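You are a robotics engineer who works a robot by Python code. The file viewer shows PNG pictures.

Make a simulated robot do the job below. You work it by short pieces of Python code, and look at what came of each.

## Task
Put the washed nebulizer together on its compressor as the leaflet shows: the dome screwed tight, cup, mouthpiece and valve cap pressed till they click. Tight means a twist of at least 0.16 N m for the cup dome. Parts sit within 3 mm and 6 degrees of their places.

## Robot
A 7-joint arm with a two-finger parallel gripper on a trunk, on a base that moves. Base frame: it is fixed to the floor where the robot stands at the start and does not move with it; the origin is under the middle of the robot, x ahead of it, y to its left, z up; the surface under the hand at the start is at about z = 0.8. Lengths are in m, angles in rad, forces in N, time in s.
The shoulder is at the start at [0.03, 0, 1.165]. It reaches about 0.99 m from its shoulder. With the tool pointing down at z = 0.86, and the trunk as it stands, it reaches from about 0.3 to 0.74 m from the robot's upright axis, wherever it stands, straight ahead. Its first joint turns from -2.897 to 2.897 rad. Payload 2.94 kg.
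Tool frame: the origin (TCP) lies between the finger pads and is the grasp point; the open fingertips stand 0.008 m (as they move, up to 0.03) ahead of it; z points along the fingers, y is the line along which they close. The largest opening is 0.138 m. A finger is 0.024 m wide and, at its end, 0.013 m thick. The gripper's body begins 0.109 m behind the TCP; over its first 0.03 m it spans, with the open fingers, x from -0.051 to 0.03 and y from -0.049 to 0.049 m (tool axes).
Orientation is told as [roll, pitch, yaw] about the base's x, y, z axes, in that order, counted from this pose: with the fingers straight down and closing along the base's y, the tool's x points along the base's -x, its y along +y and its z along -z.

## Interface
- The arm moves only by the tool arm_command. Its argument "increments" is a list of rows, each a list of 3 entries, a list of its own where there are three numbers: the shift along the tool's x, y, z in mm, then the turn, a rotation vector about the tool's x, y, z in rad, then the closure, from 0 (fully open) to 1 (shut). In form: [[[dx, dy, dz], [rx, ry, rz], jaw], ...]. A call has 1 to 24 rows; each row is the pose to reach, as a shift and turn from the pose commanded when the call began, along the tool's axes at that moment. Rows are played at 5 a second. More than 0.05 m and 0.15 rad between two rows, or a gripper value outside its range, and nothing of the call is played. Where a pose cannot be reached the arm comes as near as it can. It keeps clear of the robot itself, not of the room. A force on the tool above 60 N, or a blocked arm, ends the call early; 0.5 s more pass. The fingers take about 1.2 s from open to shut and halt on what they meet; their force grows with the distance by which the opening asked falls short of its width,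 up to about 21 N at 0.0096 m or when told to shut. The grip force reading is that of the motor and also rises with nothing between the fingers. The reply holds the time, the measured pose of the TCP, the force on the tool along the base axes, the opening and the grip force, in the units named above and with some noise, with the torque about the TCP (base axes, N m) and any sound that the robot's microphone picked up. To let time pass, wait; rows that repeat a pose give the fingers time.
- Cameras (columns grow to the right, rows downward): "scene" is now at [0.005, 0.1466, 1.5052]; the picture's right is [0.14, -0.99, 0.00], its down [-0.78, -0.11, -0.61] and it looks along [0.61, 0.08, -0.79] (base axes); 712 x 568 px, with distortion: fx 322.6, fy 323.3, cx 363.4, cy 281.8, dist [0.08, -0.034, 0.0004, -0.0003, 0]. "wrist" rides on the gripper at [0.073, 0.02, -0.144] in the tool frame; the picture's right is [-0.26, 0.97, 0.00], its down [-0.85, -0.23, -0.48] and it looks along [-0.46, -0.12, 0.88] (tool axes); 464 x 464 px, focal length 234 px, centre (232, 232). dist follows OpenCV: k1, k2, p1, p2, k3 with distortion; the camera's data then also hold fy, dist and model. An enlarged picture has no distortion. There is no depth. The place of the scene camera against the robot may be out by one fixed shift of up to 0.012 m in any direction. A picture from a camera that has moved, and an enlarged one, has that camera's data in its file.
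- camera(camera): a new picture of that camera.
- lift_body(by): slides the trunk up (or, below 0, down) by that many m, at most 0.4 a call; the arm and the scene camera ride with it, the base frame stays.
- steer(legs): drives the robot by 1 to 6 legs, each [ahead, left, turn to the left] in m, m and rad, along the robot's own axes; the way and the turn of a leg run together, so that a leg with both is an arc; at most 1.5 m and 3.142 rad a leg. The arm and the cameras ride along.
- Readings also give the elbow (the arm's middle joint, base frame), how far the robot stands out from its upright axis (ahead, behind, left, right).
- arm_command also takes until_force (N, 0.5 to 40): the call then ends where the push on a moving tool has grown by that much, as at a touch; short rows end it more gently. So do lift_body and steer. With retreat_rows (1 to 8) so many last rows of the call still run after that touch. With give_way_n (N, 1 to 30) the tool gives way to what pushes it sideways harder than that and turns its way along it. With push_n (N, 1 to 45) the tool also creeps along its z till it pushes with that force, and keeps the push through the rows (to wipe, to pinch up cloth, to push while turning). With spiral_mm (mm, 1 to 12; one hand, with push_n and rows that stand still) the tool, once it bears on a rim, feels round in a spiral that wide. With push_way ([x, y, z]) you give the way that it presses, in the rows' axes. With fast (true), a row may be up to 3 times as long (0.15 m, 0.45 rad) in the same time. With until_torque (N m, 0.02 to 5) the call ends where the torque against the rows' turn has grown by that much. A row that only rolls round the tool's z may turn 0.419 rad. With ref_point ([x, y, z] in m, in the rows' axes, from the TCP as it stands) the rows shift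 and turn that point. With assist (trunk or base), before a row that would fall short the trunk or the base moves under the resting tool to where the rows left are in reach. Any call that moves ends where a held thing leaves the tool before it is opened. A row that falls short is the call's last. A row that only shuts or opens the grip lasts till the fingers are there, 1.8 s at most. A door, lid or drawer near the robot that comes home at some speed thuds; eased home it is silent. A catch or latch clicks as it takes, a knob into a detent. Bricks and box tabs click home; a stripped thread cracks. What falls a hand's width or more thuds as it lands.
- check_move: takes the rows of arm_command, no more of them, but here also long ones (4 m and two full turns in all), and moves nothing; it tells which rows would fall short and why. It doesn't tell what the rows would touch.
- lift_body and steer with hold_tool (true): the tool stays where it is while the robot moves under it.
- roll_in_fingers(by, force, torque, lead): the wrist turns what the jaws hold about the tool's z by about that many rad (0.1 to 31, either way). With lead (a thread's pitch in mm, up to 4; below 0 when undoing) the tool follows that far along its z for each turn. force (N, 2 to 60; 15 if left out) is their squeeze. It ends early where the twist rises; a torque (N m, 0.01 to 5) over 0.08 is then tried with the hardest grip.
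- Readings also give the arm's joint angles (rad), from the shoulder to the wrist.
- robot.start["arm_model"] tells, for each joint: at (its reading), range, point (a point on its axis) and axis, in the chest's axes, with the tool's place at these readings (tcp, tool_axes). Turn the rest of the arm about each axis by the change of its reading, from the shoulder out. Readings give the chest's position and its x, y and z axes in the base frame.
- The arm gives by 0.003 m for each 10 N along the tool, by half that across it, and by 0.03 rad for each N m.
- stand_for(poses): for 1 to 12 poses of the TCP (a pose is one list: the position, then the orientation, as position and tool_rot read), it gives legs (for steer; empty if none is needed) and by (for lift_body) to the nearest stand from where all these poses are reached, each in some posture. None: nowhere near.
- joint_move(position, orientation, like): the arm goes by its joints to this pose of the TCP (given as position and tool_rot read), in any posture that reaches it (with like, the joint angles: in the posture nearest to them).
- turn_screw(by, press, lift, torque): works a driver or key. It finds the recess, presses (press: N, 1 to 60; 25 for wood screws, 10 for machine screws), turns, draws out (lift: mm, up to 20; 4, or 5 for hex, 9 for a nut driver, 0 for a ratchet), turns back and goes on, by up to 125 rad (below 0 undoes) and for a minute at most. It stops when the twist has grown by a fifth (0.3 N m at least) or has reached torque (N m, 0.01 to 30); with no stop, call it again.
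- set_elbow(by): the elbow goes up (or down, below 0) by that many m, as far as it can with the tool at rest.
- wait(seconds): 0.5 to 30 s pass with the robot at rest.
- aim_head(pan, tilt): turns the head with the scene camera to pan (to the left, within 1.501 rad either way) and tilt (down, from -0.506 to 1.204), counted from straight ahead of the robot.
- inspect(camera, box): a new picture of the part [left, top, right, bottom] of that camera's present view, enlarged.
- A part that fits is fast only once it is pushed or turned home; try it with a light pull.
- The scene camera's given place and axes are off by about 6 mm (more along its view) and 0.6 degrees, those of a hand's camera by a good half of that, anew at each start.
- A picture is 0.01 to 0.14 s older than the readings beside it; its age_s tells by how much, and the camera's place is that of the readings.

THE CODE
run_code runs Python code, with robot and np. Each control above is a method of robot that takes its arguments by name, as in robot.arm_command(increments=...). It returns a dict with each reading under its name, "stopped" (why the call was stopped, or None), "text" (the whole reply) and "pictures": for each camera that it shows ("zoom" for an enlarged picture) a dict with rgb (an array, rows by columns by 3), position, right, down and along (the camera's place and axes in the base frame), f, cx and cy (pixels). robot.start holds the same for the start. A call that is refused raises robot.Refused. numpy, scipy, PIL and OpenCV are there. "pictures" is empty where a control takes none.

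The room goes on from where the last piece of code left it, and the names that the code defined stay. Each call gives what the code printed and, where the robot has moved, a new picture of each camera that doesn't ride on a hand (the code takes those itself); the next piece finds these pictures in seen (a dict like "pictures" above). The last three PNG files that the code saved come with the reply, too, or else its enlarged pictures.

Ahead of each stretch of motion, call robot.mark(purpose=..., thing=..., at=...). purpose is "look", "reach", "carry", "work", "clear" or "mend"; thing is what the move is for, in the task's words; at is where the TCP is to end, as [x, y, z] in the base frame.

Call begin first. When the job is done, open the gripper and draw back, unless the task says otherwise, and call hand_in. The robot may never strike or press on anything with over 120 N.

Request:
begin()

```text
The code runs in /workdir/runs/start0.
time: 0.0
position: [0.3802, -0.1416, 1.1714]
tool_rot: [-0.002, 0.0, 0.001]
ft_force: [0.2, 0.0, -0.4]
moment: [0.02, 0.0, 0.01]
width: 0.1381
finger_force: 0.0
joint angles: [0.166, 0.002, -0.222, 1.901, 0.0, 1.239, -0.387]
elbow: [0.0651, -0.0128, 1.5264]
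trunk travel left (down, up): [-0.385, 0.068]
robot x, y, heading: [-0.0015, -0.0016, 0.002]
stands out: [0.43, 0.283, 0.283, 0.283]
chest position: [0.0001, -0.0005, 1.1649]
chest axes: [[1.0, 0.0, 0.0], [0.0, 1.0, 0.0], [0.0, 0.0, 1.0]]
head pan, tilt: [0.136, 0.911]
at 0 s; pictures: scene
```

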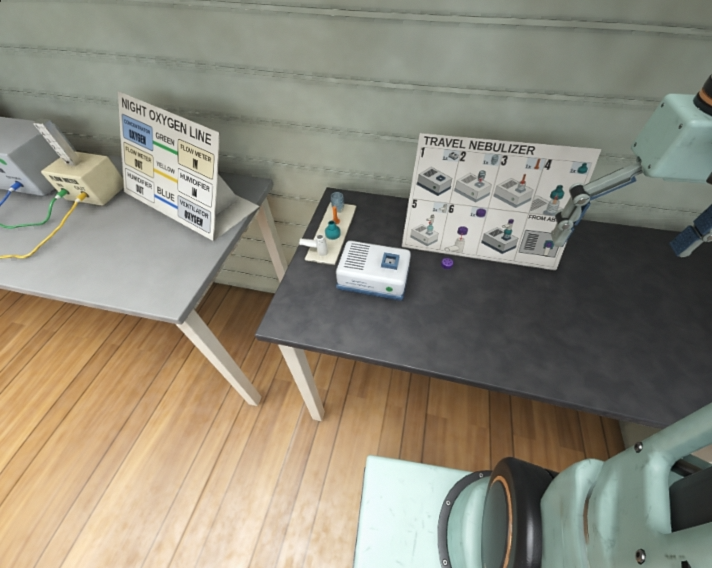

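```python
from PIL import Image
import json
print({k:(v if k!='pictures' else list(v)) for k,v in robot.start.items()})
def save(p,name,scale=1):
    im=Image.fromarray(p['rgb'])
    if scale!=1: im=im.resize((int(im.width*scale),int(im.height*scale)),Image.LANCZOS)
    im.save(name)
r=robot.inspect(camera='scene',box=[395,125,610,280]); z1=r['pictures']['zoom']; print({k:v for k,v in z1.items() if k!='rgb'}, z1['rgb'].shape)
r=robot.inspect(camera='scene',box=[290,180,420,310]); z2=r['pictures']['zoom']
save(z1,'a.png');save(z2,'b.png')
```

```text
{'stopped': None, 'text': 'time: 0.0\nposition: [0.3802, -0.1416, 1.1714]\ntool_rot: [-0.002, 0.0, 0.001]\nft_force: [0.2, 0.0, -0.4]\nmoment: [0.02, 0.0, 0.01]\nwidth: 0.1381\nfinger_force: 0.0\njoint angles: [0.166, 0.002, -0.222, 1.901, 0.0, 1.239, -0.387]\nelbow: [0.0651, -0.0128, 1.5264]\ntrunk travel left (down, up): [-0.385, 0.068]\nrobot x, y, heading: [-0.0015, -0.0016, 0.002]\nstands out: [0.43, 0.283, 0.283, 0.283]\nchest position: [0.0001, -0.0005, 1.1649]\nchest axes: [[1.0, 0.0, 0.0], [0.0, 1.0, 0.0], [0.0, 0.0, 1.0]]\nhead pan, tilt: [0.136, 0.911]', 'time': 0.0, 'position': [0.3802, -0.1416, 1.1714], 'tool_rot': [-0.002, 0.0, 0.001], 'ft_force': [0.2, 0.0, -0.4], 'moment': [0.02, 0.0, 0.01], 'width': 0.1381, 'finger_force': 0.0, 'joint angles': [0.166, 0.002, -0.222, 1.901, 0.0, 1.239, -0.387], 'elbow': [0.0651, -0.0128, 1.5264], 'trunk travel left (down, up)': [-0.385, 0.068], 'robot x, y, heading': [-0.0015, -0.0016, 0.002], 'stands out': [0.43, 0.283, 0.283, 0.283], 'chest position': [0.0001, -0.0005, 1.1649], 'chest axes': [[1.0, 0.0, 0.0], [0.0, 1.0, 0.0], [0.0, 0.0, 1.0]], 'head pan, tilt': [0.136, 0.911], 'pictures': ['scene', 'wrist'], 'arm_model': {'at': [0.16511, 0.00244, -0.22201, 1.90066, 0.00052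, 1.23866, -0.38746], 'range': [[-2.86234, 2.86234], [-1.46608, 2.05949], [-2.56563, 2.56563], [0.03491, 2.56563], [-2.86234, 2.86234], [-2.00713, 2.00713], [-3.00197, 3.00197]], 'point': [[0.03, 0.0, -0.14], [0.03, 0.0, 0.0], [0.0303, 0.0, 0.108], [0.0625, -0.0131, 0.3599], [0.1709, -0.0572, 0.3557], [0.3792, -0.1422, 0.2781], [0.3792, -0.1422, 0.2081]], 'axis': [[0.0, 0.0, -1.0], [0.1643, 0.9864, 0.0], [0.0024, -0.0004, 1.0], [0.3776, 0.926, -0.0005], [0.8753, -0.3571, -0.3261], [0.3777, 0.9259, 0.0], [-0.0001, 0.0, -1.0]], 'slides': [False, False, False, False, False, False, False], 'tcp': [0.3792, -0.1422, 0.0061], 'tool_axes': [[-1.0, 0.0, 0.0001], [0.0, 1.0, 0.0], [-0.0001, 0.0, -1.0]]}}
{'position': array([0.005 , 0.1466, 1.5052]), 'right': array([ 0.1351, -0.9908,  0.    ]), 'down': array([-0.7832, -0.1068, -0.6125]), 'along': array([ 0.6069,  0.0827, -0.7905]), 'f': 1106.4, 'cx': -106.7, 'cy': 552.4, 'age_s': 0.041} (571, 712, 3)
at 0 s; pictures: a.png, b.png
```

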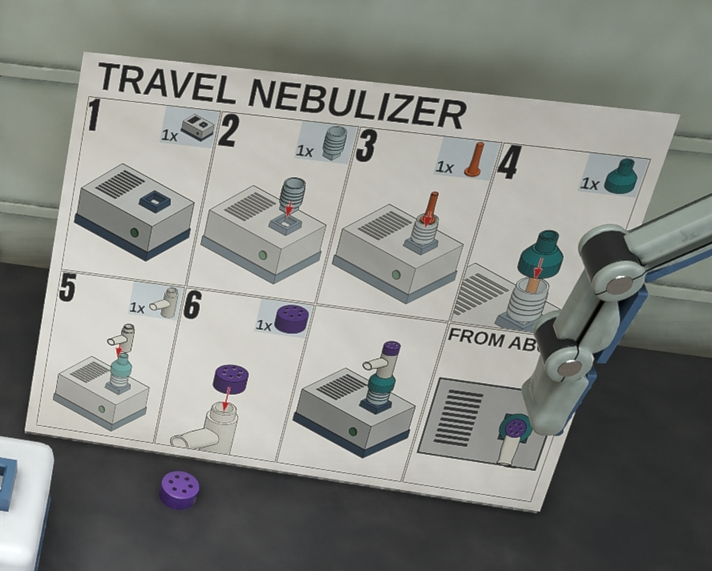

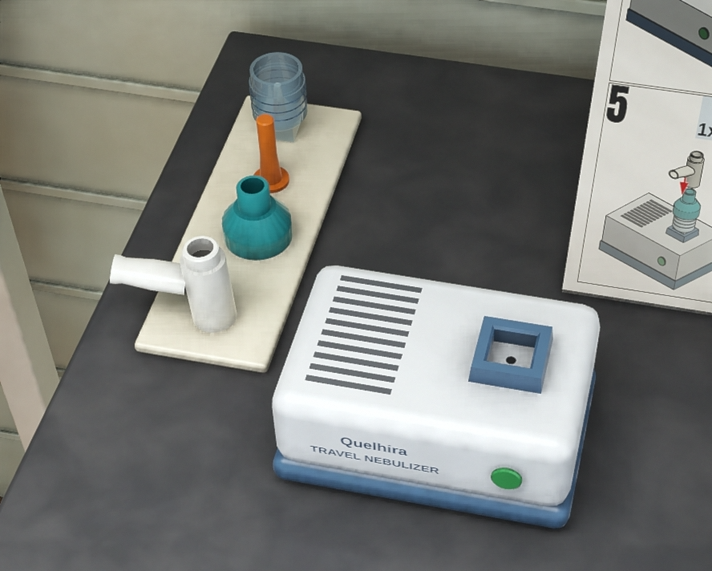

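```python
def zoom(cam,box,name=None):
    r=robot.inspect(camera=cam,box=box); z=r['pictures']['zoom']
    if name: save(z,name)
    return z
za=zoom('scene',[410,140,510,210],'a.png')
zb=zoom('scene',[490,145,590,220],'b.png')
zc=zoom('scene',[470,200,570,275],'c.png')
```

```text
at 0 s; pictures: a.png, b.png, c.png
```

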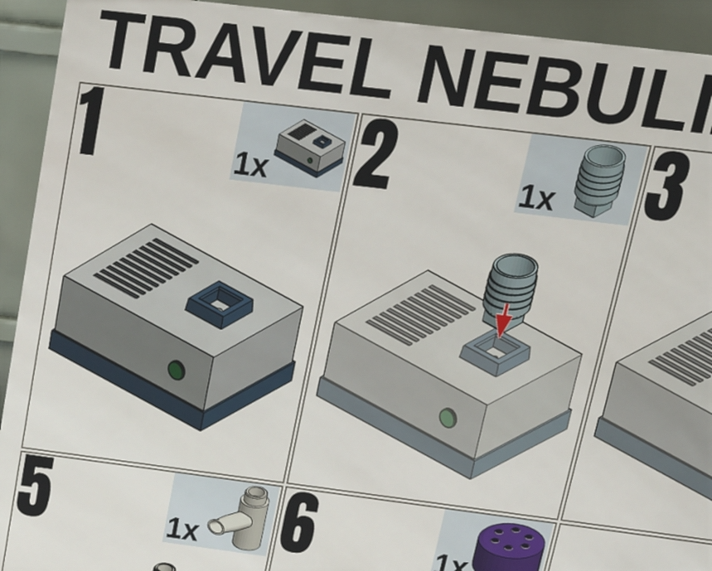

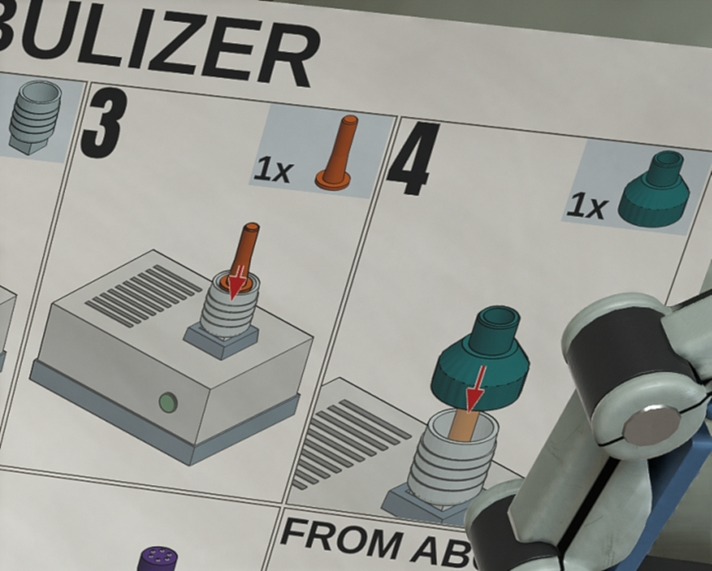

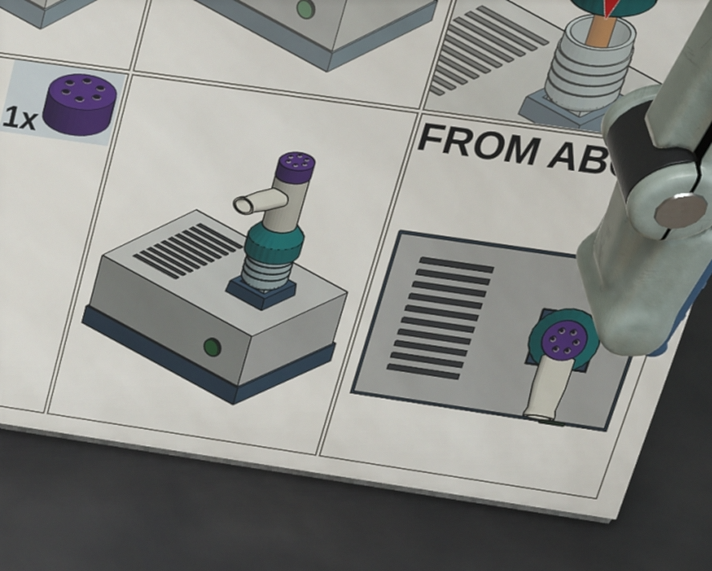

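```python
zd=zoom('scene',[400,192,490,262],'a.png')
ze=zoom('scene',[296,185,376,260],'b.png')
w=robot.camera(camera='wrist')['pictures']['wrist']; save(w,'c.png',2)
print({k:v for k,v in w.items() if k!='rgb'})
print({k:v for k,v in robot.start['pictures']['scene'].items() if k!='rgb'})
```

```text
{'position': array([ 0.3061, -0.1225,  1.3147]), 'right': array([ 0.2621,  0.9651, -0.0013]), 'down': array([ 0.8494, -0.23  ,  0.4749]), 'along': array([ 0.458 , -0.1255, -0.88  ]), 'f': 233.5, 'cx': 232.0, 'cy': 232.0, 'age_s': 0.049}
{'position': array([0.005 , 0.1466, 1.5052]), 'right': array([ 0.1351, -0.9908,  0.    ]), 'down': array([-0.7832, -0.1068, -0.6125]), 'along': array([ 0.6069,  0.0827, -0.7905]), 'f': 322.6, 'cx': 363.4, 'cy': 281.8, 'fy': 323.3, 'dist': array([ 0.08  , -0.034 ,  0.0004, -0.0003,  0.    ]), 'model': 'radial', 'age_s': 0.041}
at 0 s; pictures: a.png, b.png, c.png
```

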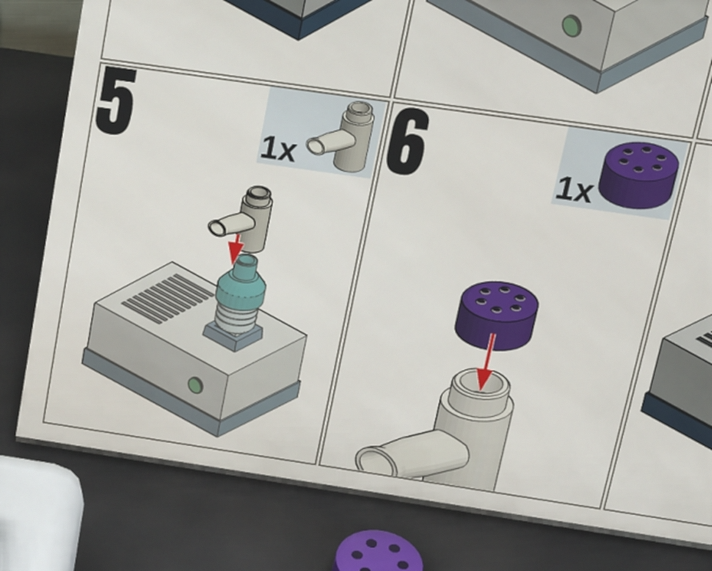

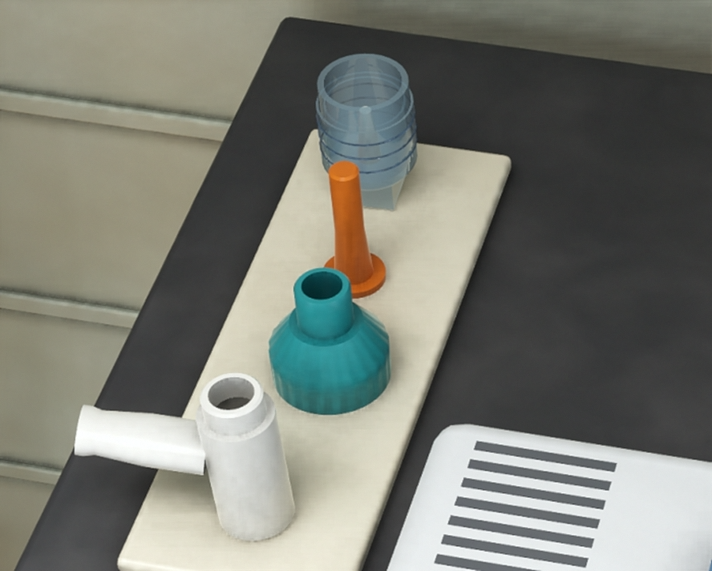

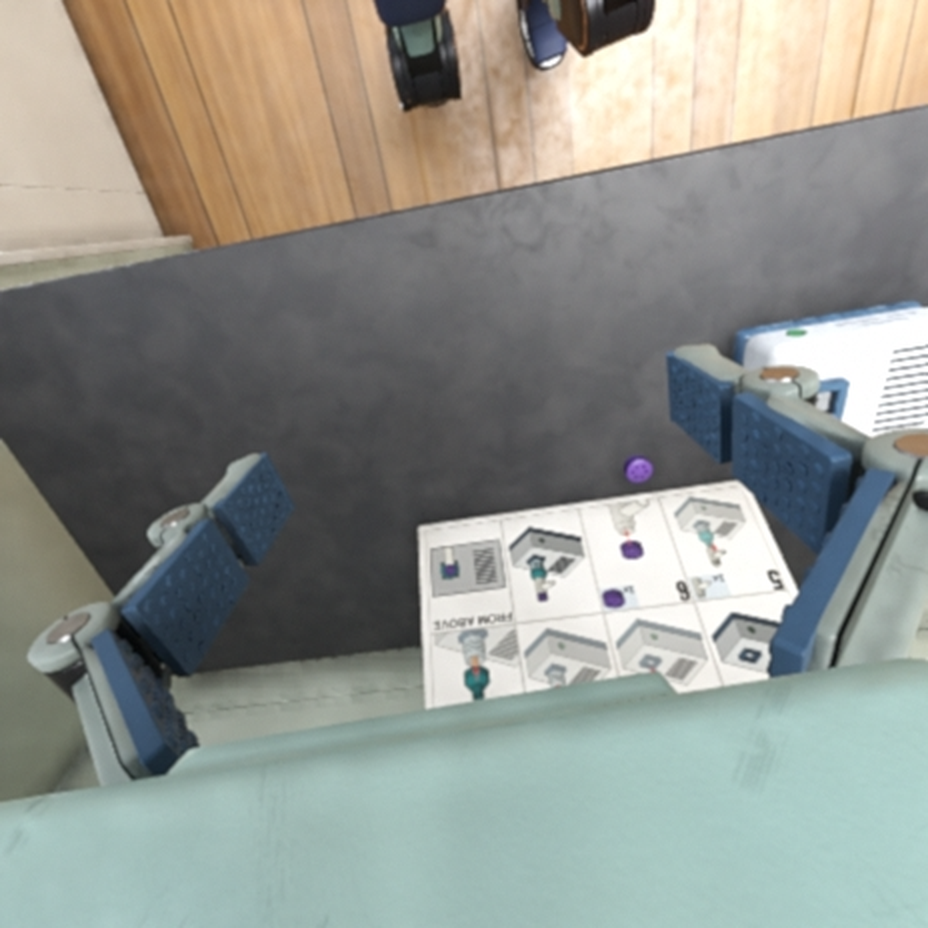

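```python
import cv2
def ray(p,u,v):
    if 'dist' in p and p.get('dist') is not None:
        K=np.array([[p['f'],0,p['cx']],[0,p.get('fy',p['f']),p['cy']],[0,0,1]])
        x,y=cv2.undistortPoints(np.array([[[u,v]]],float),K,np.array(p['dist']))[0,0]
    else:
        x=(u-p['cx'])/p['f']; y=(v-p['cy'])/p['f']
    d=np.array(p['along'])+x*np.array(p['right'])+y*np.array(p['down'])
    return np.array(p['position'],float),d/np.linalg.norm(d)
def onz(p,u,v,z):
    o,d=ray(p,u,v); return o+d*(z-o[2])/d[2]
def proj(p,P):
    q=np.array(P,float)-np.array(p['position'])
    a=q@np.array(p['along']); x=q@np.array(p['right'])/a; y=q@np.array(p['down'])/a
    if p.get('dist') is not None:
        k1,k2,p1,p2,k3=p['dist']; r2=x*x+y*y; s=1+k1*r2+k2*r2*r2
        x,y=x*s+2*p1*x*y+p2*(r2+2*x*x), y*s+p1*(r2+2*y*y)+2*p2*x*y
    return np.stack([p['cx']+p['f']*x,p['cy']+p.get('fy',p['f'])*y],-1)
def tri(obs):
    A=np.zeros((3,3));b=np.zeros(3)
    for p,u,v in obs:
        o,d=ray(p,u,v);M=np.eye(3)-np.outer(d,d);A+=M;b+=M@o
    X=np.linalg.solve(A,b)
    return X,[float(np.linalg.norm(np.cross(X-ray(p,u,v)[0],ray(p,u,v)[1]))) for p,u,v in obs]
np.set_printoptions(precision=4,suppress=True)
s_cup=zoom('scene',[312,186,364,228],'a.png')
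s_sock=zoom('scene',[364,240,416,282],'b.png')
s_cap=zoom('scene',[422,242,474,284],'c.png')
```

```text
at 0 s; pictures: a.png, b.png, c.png
```

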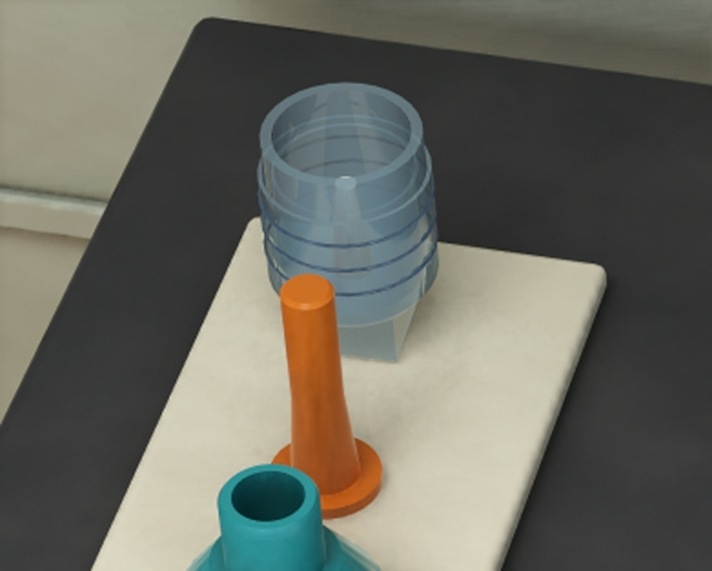

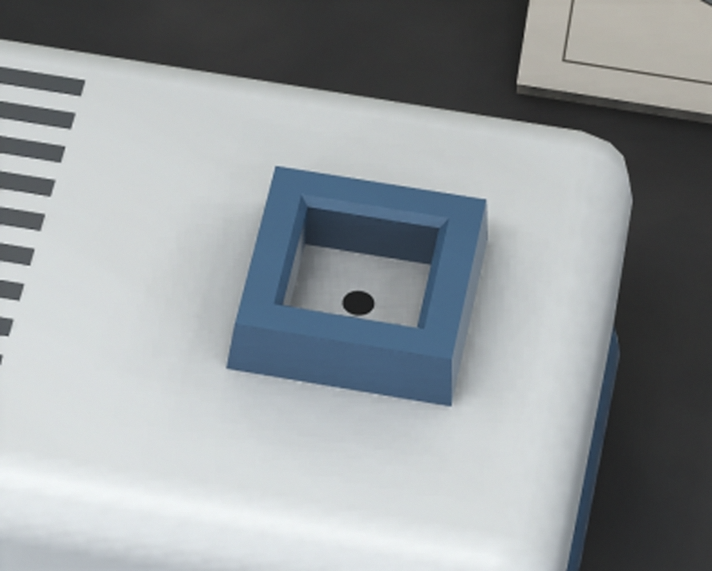

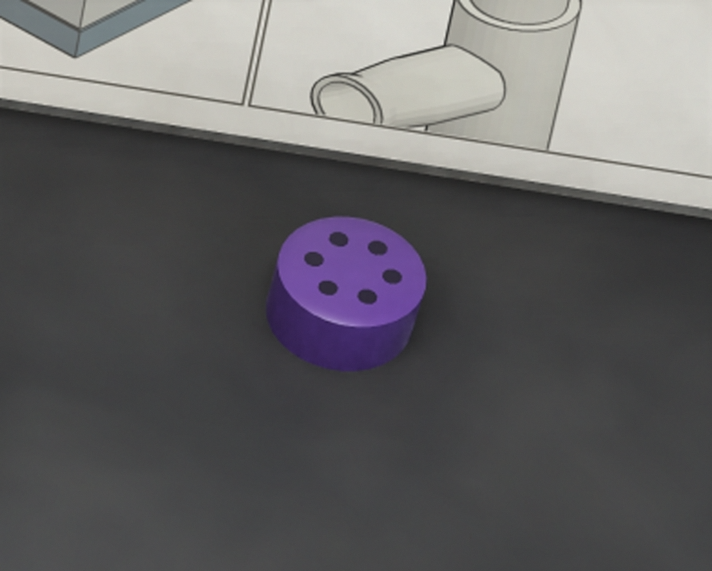

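```python
w_cap=zoom('wrist',[285,200,355,270],'a.png')
w_comp=zoom('wrist',[360,135,464,239],'b.png')
s_mp=zoom('scene',[296,216,348,258],'c.png')
print({k:v for k,v in w_cap.items() if k!='rgb'},w_cap['rgb'].shape)
```

```text
{'position': array([ 0.3061, -0.1225,  1.3147]), 'right': array([ 0.2621,  0.9651, -0.0013]), 'down': array([ 0.8494, -0.23  ,  0.4749]), 'along': array([ 0.458 , -0.1255, -0.88  ]), 'f': 1547.8, 'cx': -351.3, 'cy': 212.1, 'age_s': 0.049} (464, 464, 3)
at 0 s; pictures: a.png, b.png, c.png
```

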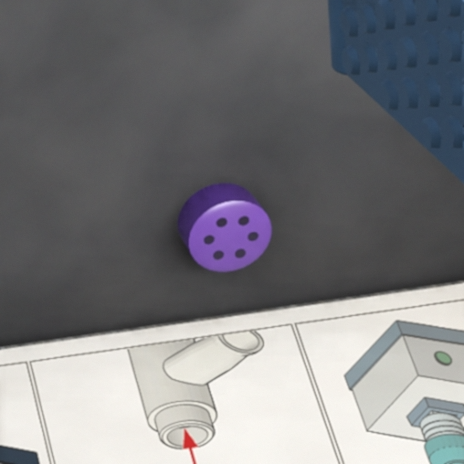

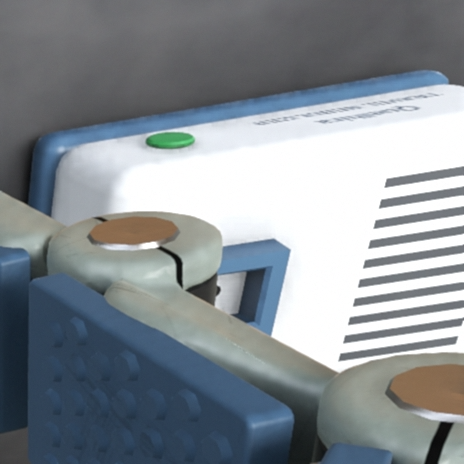

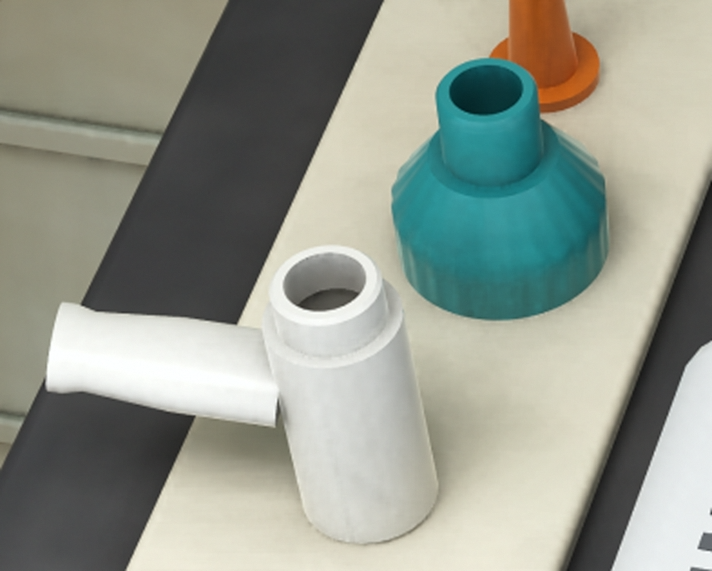

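```python
print('cap top',tri([(s_cap,352.5,267.7),(w_cap,231,238)]))
print('sock FL corner',tri([(s_sock,236.5,324),(w_comp,290,250)]))
print('sock FL bottom',tri([(s_sock,227.5,368),(w_comp,274,239)]))
print('button',tri([(z2,506,479),(w_comp,170,140)]))
for z in (0.865,0.87,0.875):
    c=[onz(s_sock,u,v,z) for u,v in [(275.5,166),(486.5,199),(452.5,359),(236.5,324)]]
    print(z,np.array(c),np.mean(c,0))
    c=[onz(s_sock,u,v,z) for u,v in [(302,195),(448,218),(423.5,328),(275,304)]]
    print(z,np.array(c),np.mean(c,0))
print('tray',[onz(z2,u,v,0.804) for u,v in [(136,347),(267,365),(361,110),(247,96)]])
print('mp base',onz(s_mp,369,487,0.804),'dome base',onz(s_mp,505,240,0.804),'noz',onz(s_cup,327,477,0.804),'cup corner',onz(s_cup,396,362,0.804),onz(s_cup,342,356,0.804))
print('leaflet',[onz(z1,u,v,0.8) for u,v in [(24,433),(541,513)]])
```

```text
cap top (array([0.608 , 0.0009, 0.8505]), [0.0016879422979962425, 0.0016879422979964242])
sock FL corner (array([0.5239, 0.174 , 0.9113]), [0.0020093784108761365, 0.0020093784108763096])
sock FL bottom (array([0.523 , 0.1751, 0.9003]), [0.0021984131270881353, 0.002198413127088247])
button (array([0.4809, 0.1491, 0.871 ]), [0.002832729359274462, 0.0028327293592742167])
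0.865 [[0.6038 0.1719 0.865 ]
 [0.6006 0.1298 0.865 ]
 [0.5583 0.1335 0.865 ]
 [0.5616 0.1753 0.865 ]] [0.5811 0.1526 0.865 ]
0.865 [[0.5968 0.166  0.865 ]
 [0.5946 0.137  0.865 ]
 [0.5654 0.1396 0.865 ]
 [0.5677 0.1685 0.865 ]] [0.5811 0.1528 0.865 ]
0.87 [[0.5992 0.1717 0.87  ]
 [0.596  0.13   0.87  ]
 [0.554  0.1336 0.87  ]
 [0.5572 0.1751 0.87  ]] [0.5766 0.1526 0.87  ]
0.87 [[0.5922 0.1658 0.87  ]
 [0.59   0.1371 0.87  ]
 [0.561  0.1397 0.87  ]
 [0.5633 0.1683 0.87  ]] [0.5766 0.1527 0.87  ]
0.875 [[0.5945 0.1715 0.875 ]
 [0.5913 0.1301 0.875 ]
 [0.5497 0.1337 0.875 ]
 [0.5529 0.1749 0.875 ]] [0.5721 0.1526 0.875 ]
0.875 [[0.5875 0.1657 0.875 ]
 [0.5854 0.1371 0.875 ]
 [0.5567 0.1397 0.875 ]
 [0.5589 0.1682 0.875 ]] [0.5721 0.1527 0.875 ]
tray [array([0.6022, 0.3981, 0.804 ]), array([0.5984, 0.3099, 0.804 ]), array([0.8603, 0.2875, 0.804 ]), array([0.8649, 0.3766, 0.804 ])]
mp base [0.6379 0.3532 0.804 ] dome base [0.7171 0.3387 0.804 ] noz [0.7743 0.3403 0.804 ] cup corner [0.8167 0.3315 0.804 ] [0.8171 0.3448 0.804 ]
leaflet [array([0.6936, 0.1244, 0.8   ]), array([ 0.6599, -0.3062,  0.8   ])]
at 0 s; pictures: none, as the robot has not moved
```

```python
zt=0.841
for z in (0.911,):
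    c=[onz(s_sock,u,v,z) for u,v in [(275.5,166),(486.5,199),(452.5,359),(236.5,324)]]
    print(z,np.array(c),np.mean(c,0))
print('tray',[onz(z2,u,v,zt) for u,v in [(136,347),(267,365),(361,110),(247,96)]])
mp0=onz(s_mp,369,487,zt);dome0=onz(s_mp,505,240,zt);noz0=onz(s_cup,327,477,zt)
print('mp base',mp0,'dome base',dome0,'noz',noz0,'cup corner',onz(s_cup,396,362,zt),onz(s_cup,342,356,zt))
def hgt(p,u,v,xy):
    o,d=ray(p,u,v); t=((np.array(xy[:2])-o[:2])@d[:2])/(d[:2]@d[:2]); return o+t*d
print('mp top',hgt(s_mp,325,282,mp0),'dome top',hgt(s_mp,486,89,dome0),'noz top',hgt(s_cup,307,291,noz0))
cup0=onz(s_cup,396,362,zt)+[0.012,0.0115,0]
print('cup top',hgt(s_cup,341.5,133,cup0))
def wid(p,a,b,z): return np.linalg.norm(onz(p,*a,z)-onz(p,*b,z))
print('cup w',wid(s_cup,(260,136),(423,130),0.895),'noz',wid(s_cup,(280,293),(334,289),0.9),'flange',wid(s_cup,(272,475),(382,470),0.843))
print('dome neck',wid(s_mp,(436,91),(537,87),0.885),'dome',wid(s_mp,(392,205),(606,195),0.857),'mp',wid(s_mp,(263,320),(402,310),0.9))
print('cap',wid(s_cap,(278,262),(426,280),0.85))
print('leaflet',[onz(z1,u,v,0.837) for u,v in [(24,433),(541,513)]])
print('leaflet top', tri([(z1,680,114),(w,213,360)]))
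S=robot.start['pictures']['scene']
print('table',[onz(S,u,v,0.837) for u,v in [(256,335),(327,187),(640,420),(670,232)]])
```

```text
0.911 [[0.5608 0.1701 0.911 ]
 [0.5578 0.131  0.911 ]
 [0.5186 0.1345 0.911 ]
 [0.5216 0.1733 0.911 ]] [0.5397 0.1522 0.911 ]
tray [array([0.5707, 0.3848, 0.841 ]), array([0.5671, 0.3013, 0.841 ]), array([0.8151, 0.28  , 0.841 ]), array([0.8195, 0.3644, 0.841 ])]
mp base [0.6045 0.3423 0.841 ] dome base [0.6795 0.3286 0.841 ] noz [0.7337 0.3301 0.841 ] cup corner [0.7738 0.3218 0.841 ] [0.7742 0.3343 0.841 ]
mp top [0.6037 0.3449 0.8997] dome top [0.6793 0.3293 0.884 ] noz top [0.7335 0.3308 0.8931]
cup top [0.7859 0.3331 0.894 ]
cup w 0.03568807582926768 noz 0.011348961988097863 flange 0.024319089036423533
dome neck 0.02088320021539136 dome 0.04522493298661235 mp 0.026771103641815376
cap 0.028828071267554628
leaflet [array([0.6575, 0.1256, 0.837 ]), array([ 0.6256, -0.2824,  0.837 ])]
leaflet top (array([ 0.5515, -0.1911,  1.1794]), [0.03113425693749709, 0.03113425693749714])
table [array([0.3314, 0.4406, 0.837 ]), array([0.8998, 0.3919, 0.837 ]), array([ 0.2599, -0.3511,  0.837 ]), array([ 0.8128, -0.6217,  0.837 ])]
at 0 s; pictures: none, as the robot has not moved
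```

```python
poses=[[0.786,0.333,0.875,0,0,-0.05],[0.786,0.333,0.98,0,0,-0.05],[0.54,0.152,0.93,0,0,-0.085],[0.54,0.152,1.09,0,0,-0.085],[0.608,0.0,0.85,0,0,0],[0.604,0.343,0.88,0,0,0]]
try:
    r=robot.stand_for(poses=poses); print(r)
except Exception as e: print(e)
print('leg foot',onz(S,318,420,0),onz(S,311,417,0),onz(S,325,417,0))
print('other table leg',onz(S,255,403,0))
for z in (0.1,0.2,0.3,0.4,0.6,0.8): print(z,onz(S,367,457,z),onz(S,470,472,z),onz(S,355,560,z))
a=zoom('scene',[240,300,712,568],'a.png')
b=zoom('wrist',[150,0,400,120],'b.png')
```

```text
{'stopped': None, 'text': 'legs: [[0.15, 0.15, 0.0]]\nby: 0.0', 'legs': [[0.15, 0.15, 0.0]], 'by': 0.0, 'pictures': {}}
leg foot [0.3759 0.3979 0.    ] [0.384  0.4313 0.    ] [0.3919 0.3702 0.    ]
other table leg [0.4109 0.6953 0.    ]
0.1 [0.2474 0.1656 0.1   ] [ 0.2543 -0.2191  0.1   ] [-0.0433  0.1671  0.1   ]
0.2 [0.2302 0.1642 0.2   ] [ 0.2366 -0.193   0.2   ] [-0.0398  0.1657  0.2   ]
0.3 [0.2129 0.1629 0.3   ] [ 0.2188 -0.167   0.3   ] [-0.0364  0.1642  0.3   ]
0.4 [0.1957 0.1615 0.4   ] [ 0.2011 -0.141   0.4   ] [-0.033   0.1627  0.4   ]
0.6 [0.1612 0.1588 0.6   ] [ 0.1656 -0.089   0.6   ] [-0.0261  0.1598  0.6   ]
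0.8 [0.1267 0.1561 0.8   ] [ 0.1301 -0.0369  0.8   ] [-0.0192  0.1569  0.8   ]
at 0 s; pictures: scene, a.png, b.png
```

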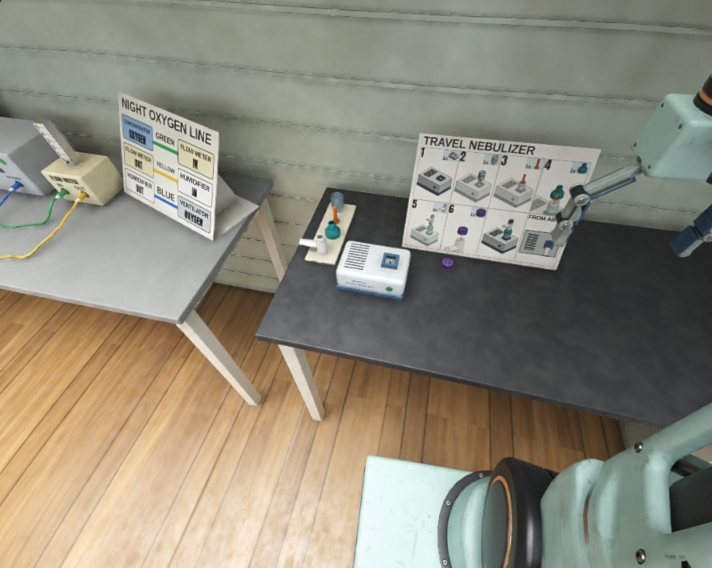

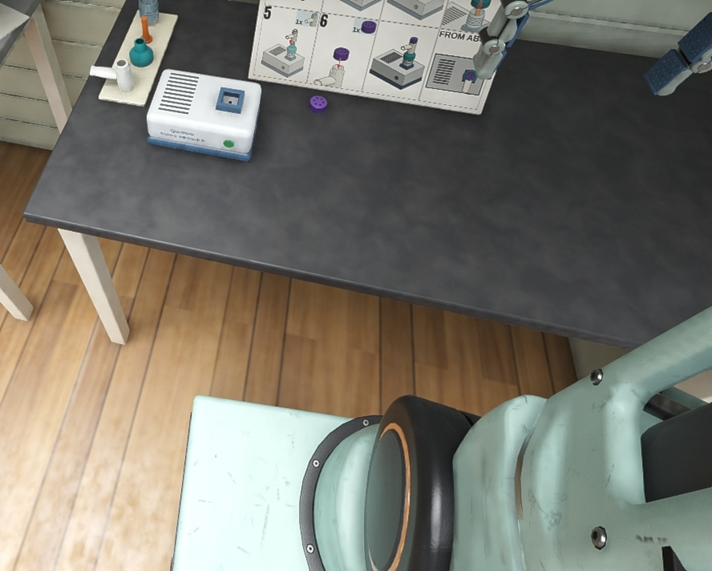

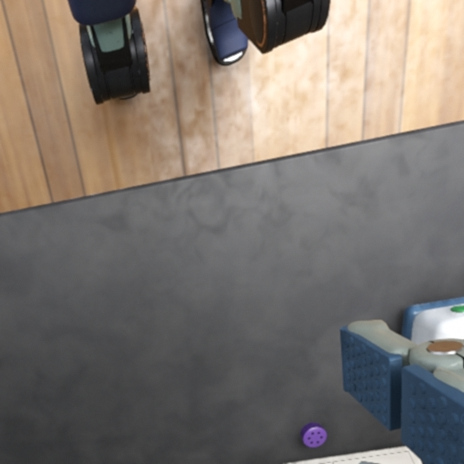

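```python
for (u,v) in [(200,53),(229,48),(212,20),(272,34),(292,26),(325,15)]:
    print((u,v),[onz(w,u,v,z) for z in (0.05,0.15,0.3,1.0,1.165)])
print('table edge',[onz(w,u,v,0.837) for u,v in [(0,146),(230,97),(463,53)]])
b=zoom('wrist',[180,0,335,70],'b.png')
```

```text
(200, 53) [array([ 0.0732, -0.2053,  0.05  ]), array([ 0.0916, -0.1988,  0.15  ]), array([ 0.1192, -0.1889,  0.3   ]), array([ 0.2481, -0.1431,  1.    ]), array([ 0.2785, -0.1323,  1.165 ])]
(229, 48) [array([ 0.0896, -0.0788,  0.05  ]), array([ 0.1067, -0.0823,  0.15  ]), array([ 0.1324, -0.0874,  0.3   ]), array([ 0.2522, -0.1116,  1.    ]), array([ 0.2805, -0.1173,  1.165 ])]
(212, 20) [array([-0.0177, -0.1219,  0.05  ]), array([ 0.0079, -0.1219,  0.15  ]), array([ 0.0463, -0.122 ,  0.3   ]), array([ 0.2255, -0.1223,  1.    ]), array([ 0.2678, -0.1224,  1.165 ])]
(272, 34) [array([0.0918, 0.109 , 0.05  ]), array([0.1088, 0.0907, 0.15  ]), array([0.1342, 0.0633, 0.3   ]), array([ 0.2528, -0.0649,  1.    ]), array([ 0.2807, -0.0951,  1.165 ])]
(292, 26) [array([0.0881, 0.1942, 0.05  ]), array([0.1053, 0.1692, 0.15  ]), array([0.1312, 0.1316, 0.3   ]), array([ 0.2518, -0.0437,  1.    ]), array([ 0.2803, -0.085 ,  1.165 ])]
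(325, 15) [array([0.0889, 0.3297, 0.05  ]), array([0.1061, 0.2939, 0.15  ]), array([0.1319, 0.2403, 0.3   ]), array([ 0.2521, -0.01  ,  1.    ]), array([ 0.2804, -0.069 ,  1.165 ])]
table edge [array([ 0.2538, -0.5757,  0.837 ]), array([ 0.2915, -0.1228,  0.837 ]), array([0.3315, 0.2632, 0.837 ])]
at 0 s; pictures: b.png
```

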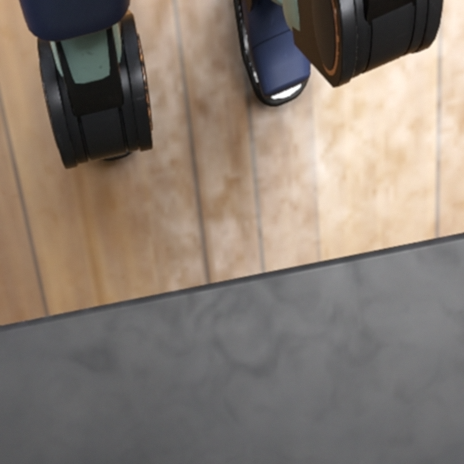

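```python
s_gr=zoom('scene',[332,236,388,280])
from scipy.spatial.transform import Rotation as Rot
R0=np.diag([-1.,1,-1])
def Rof(rpy): return Rot.from_euler('xyz',rpy).as_matrix()@R0
def show(r):
    print({k:r.get(k) for k in ('stopped','time','position','tool_rot','ft_force','moment','width','finger_force','joint angles')})
    known=('time','position','tool_rot','ft_force','moment','width','finger_force','joint angles','elbow','trunk travel','robot x','stands out','chest','head pan')
    for l in r['text'].split('\n'):
        if not l.startswith(known): print('  >>',l)
robot.mark(purpose='reach',thing='cup',at=[0.46,0.058,1.171])
r=robot.steer(legs=[[0.08,0.20,0.0]]); print(r['text']); last=r
w1=robot.camera(camera='wrist'); print(w1.keys()); w1=w1['pictures']['wrist']; save(w1,'a.png',2)
```

```text
time: 2.5
position: [0.4583, 0.0538, 1.1719]
tool_rot: [-0.002, 0.0, 0.0]
ft_force: [-0.7, -0.1, -0.8]
moment: [0.03, 0.01, 0.0]
width: 0.1381
finger_force: 0.0
joint angles: [0.166, 0.002, -0.222, 1.901, 0.0, 1.239, -0.387]
elbow: [0.144, 0.1854, 1.525]
trunk travel left (down, up): [-0.385, 0.068]
robot x, y, heading: [0.0799, 0.2008, 0.001]
stands out: [0.43, 0.283, 0.283, 0.283]
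chest position: [0.0792, 0.1977, 1.164]
chest axes: [[1.0, -0.0015, -0.0001], [0.0015, 1.0, 0.0003], [0.0001, -0.0003, 1.0]]
head pan, tilt: [0.136, 0.911]
dict_keys(['stopped', 'text', 'taken', 'pictures'])
at 2 s; pictures: scene, a.png
```

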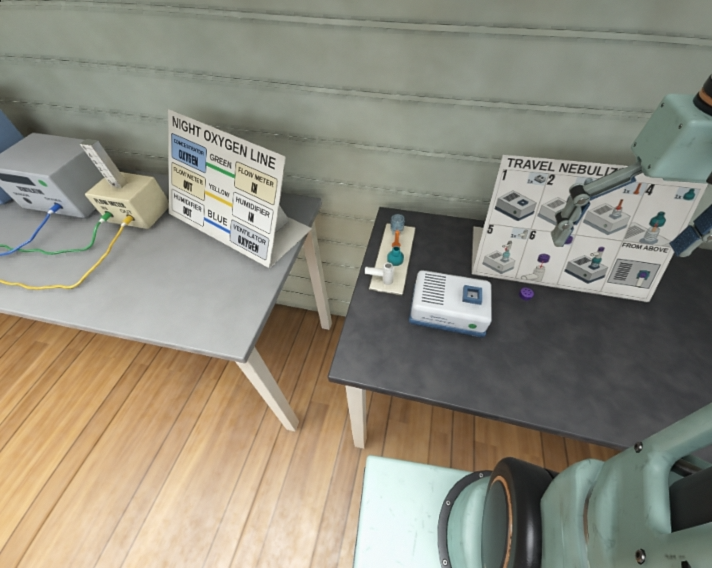

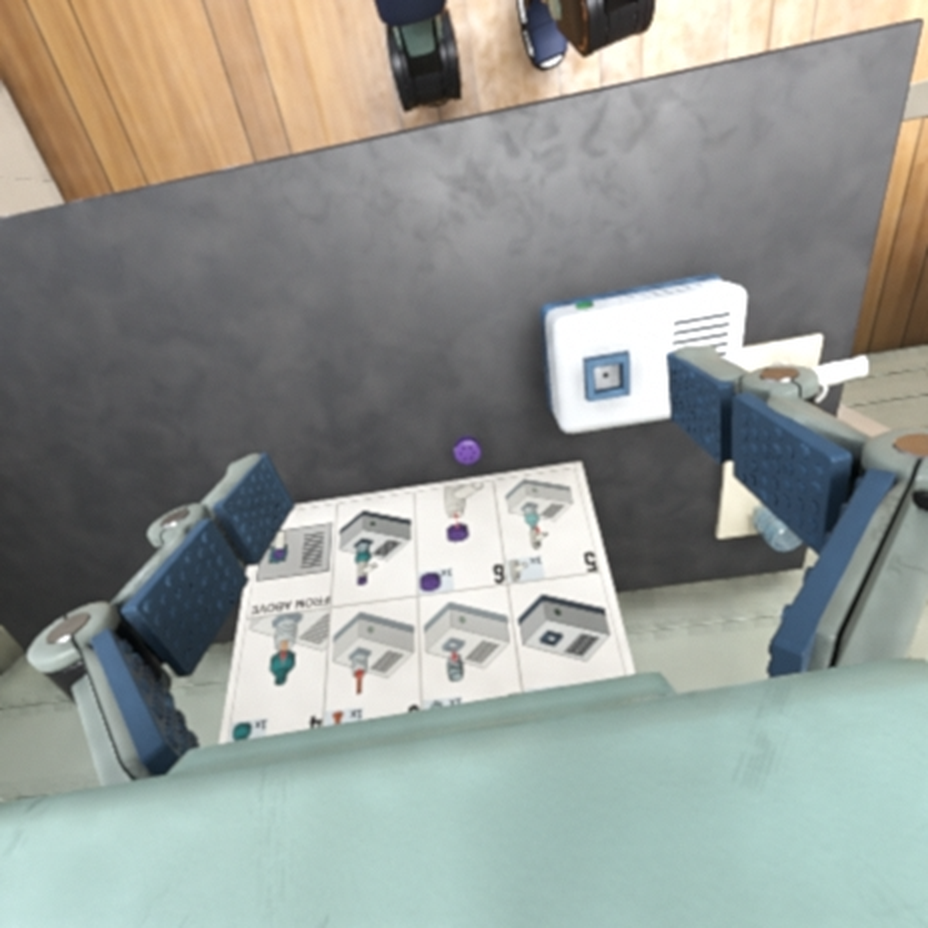

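```python
def zat(cam,P,half,name=None,base=None):
    p=base or robot.camera(camera=cam)['pictures'][cam]
    u,v=proj(p,P); H,W=p['rgb'].shape[:2]
    hx=half; hy=half*H/W
    u=min(max(u,hx),W-hx); v=min(max(v,hy),H-hy)
    z=robot.inspect(camera=cam,box=[int(round(u-hx)),int(round(v-hy)),int(round(u+hx)),int(round(v+hy))])['pictures']['zoom']
    if name: save(z,name,2 if cam=='wrist' else 1)
    return z
s1_sock=zat('scene',[0.54,0.152,0.91],26,'a.png')
w1_sock=zat('wrist',[0.54,0.152,0.91],30,'b.png')
w1_cap=zat('wrist',[0.608,0.0,0.85],30,'c.png')
print({k:v for k,v in w1_sock.items() if k!='rgb'});print({k:v for k,v in s1_sock.items() if k!='rgb'})
```

```text
{'position': array([0.3851, 0.0756, 1.3151]), 'right': array([ 0.2646,  0.9643, -0.0012]), 'down': array([ 0.8486, -0.2322,  0.4754]), 'along': array([ 0.4581, -0.1269, -0.8798]), 'f': 1805.8, 'cx': -262.9, 'cy': 572.3, 'age_s': 0.041}
{'position': array([0.0844, 0.3439, 1.5053]), 'right': array([ 0.1335, -0.9911, -0.0003]), 'down': array([-0.7834, -0.1054, -0.6125]), 'along': array([ 0.607 ,  0.082 , -0.7905]), 'f': 4520.9, 'cx': -1192.3, 'cy': 108.7, 'age_s': 0.033}
at 2 s; pictures: a.png, b.png, c.png
```

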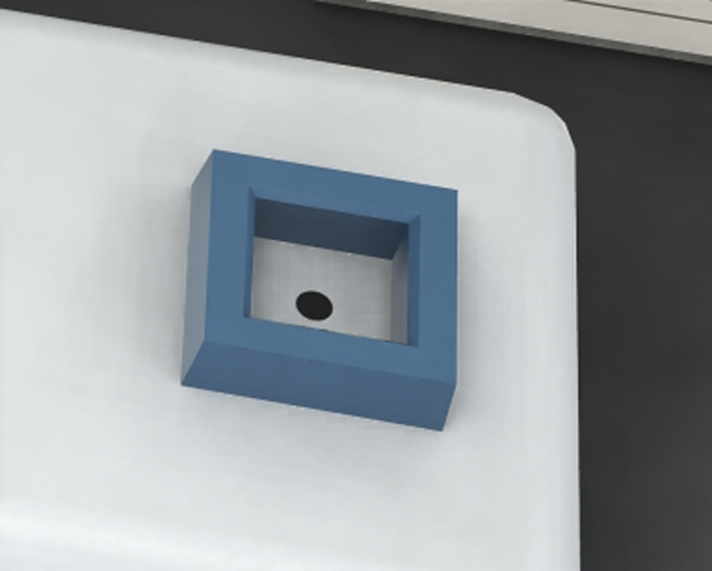

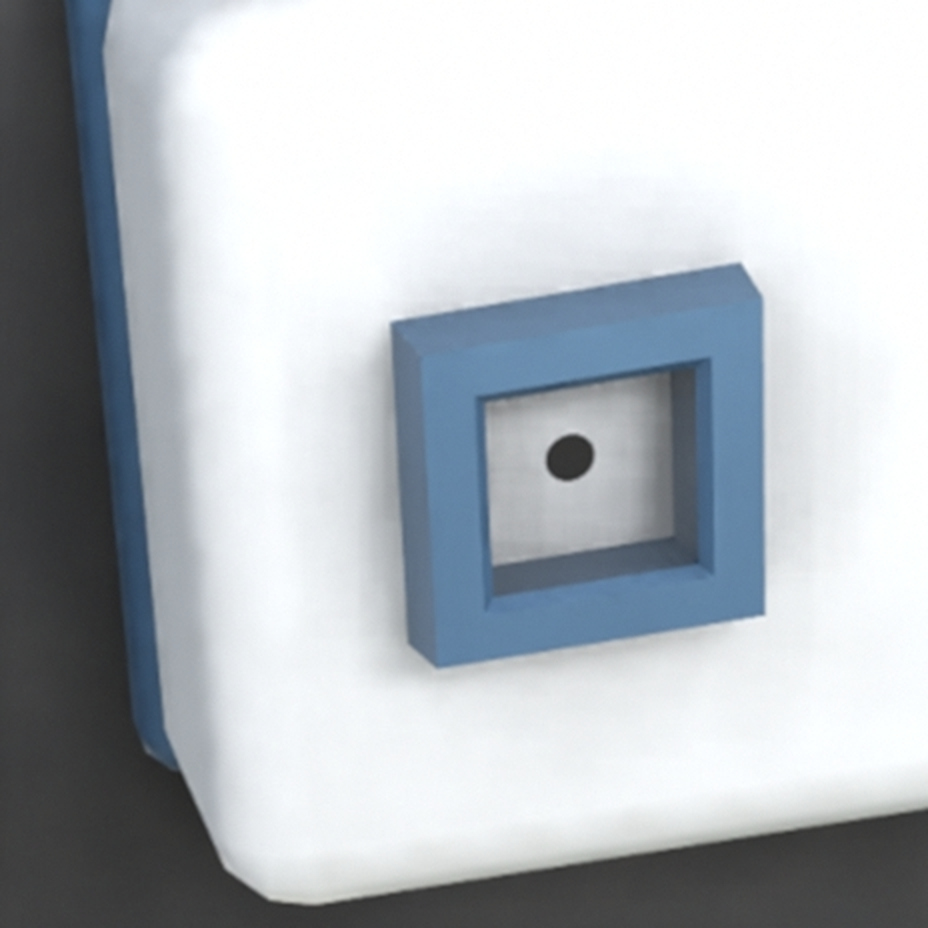

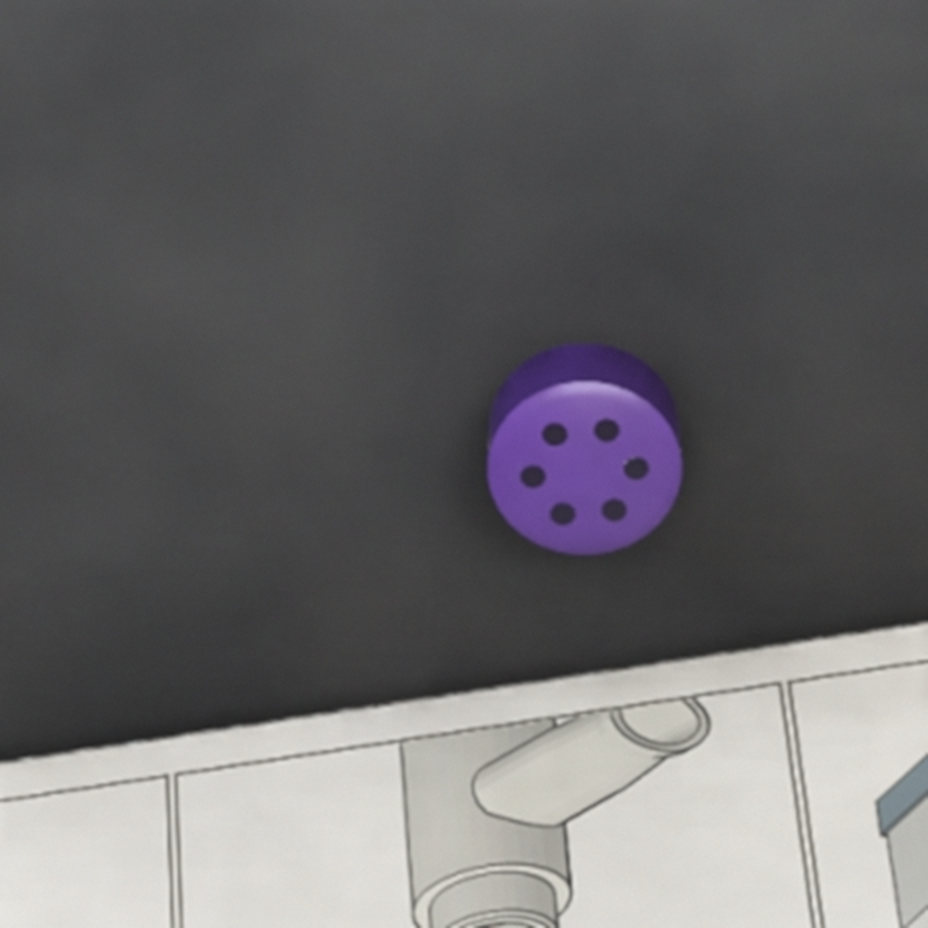

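```python
s1_cap=zat('scene',[0.608,0.0,0.85],26,'a.png')
s1_cup=zat('scene',[0.76,0.333,0.87],26,'b.png')
s1_mp=zat('scene',[0.635,0.35,0.87],28,'c.png')
```

```text
at 2 s; pictures: a.png, b.png, c.png
```

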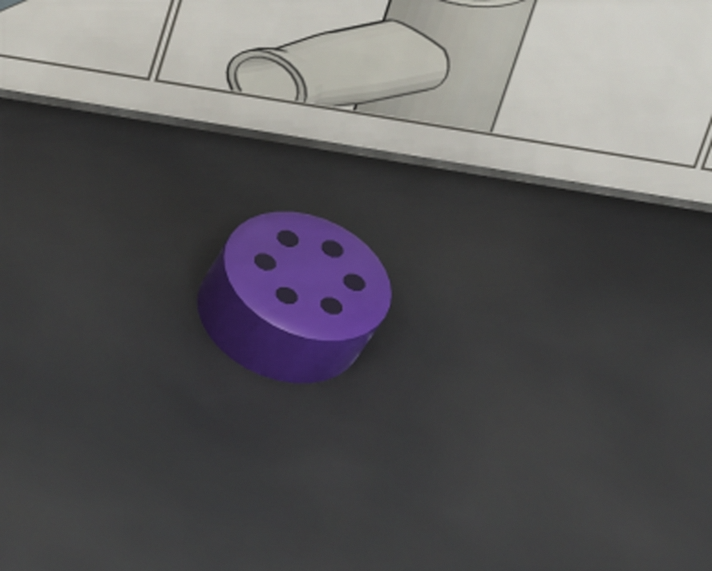

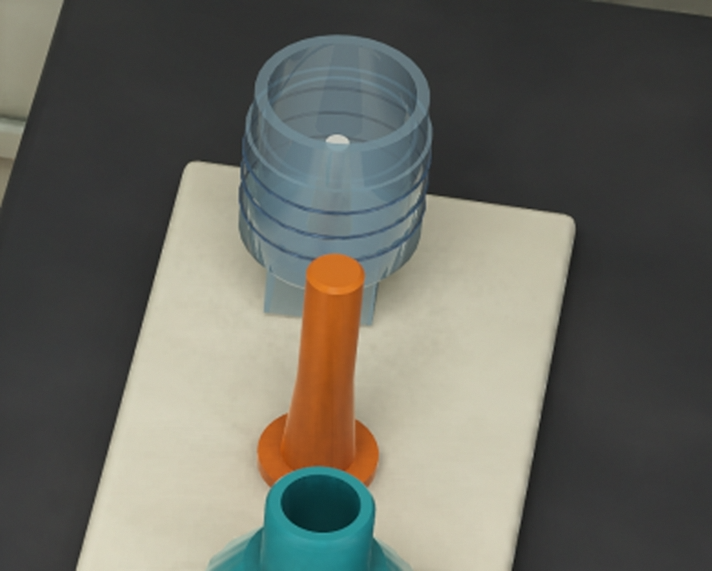

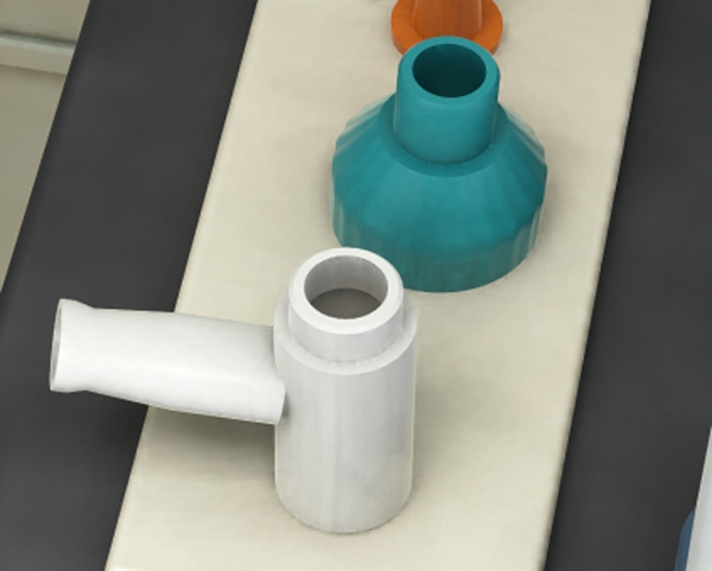

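```python
a=zoom('scene',[590,232,680,304],'a.png')
w1_cup=zat('wrist',[0.786,0.333,0.87],30,'b.png')
```

```text
at 2 s; pictures: a.png, b.png
```

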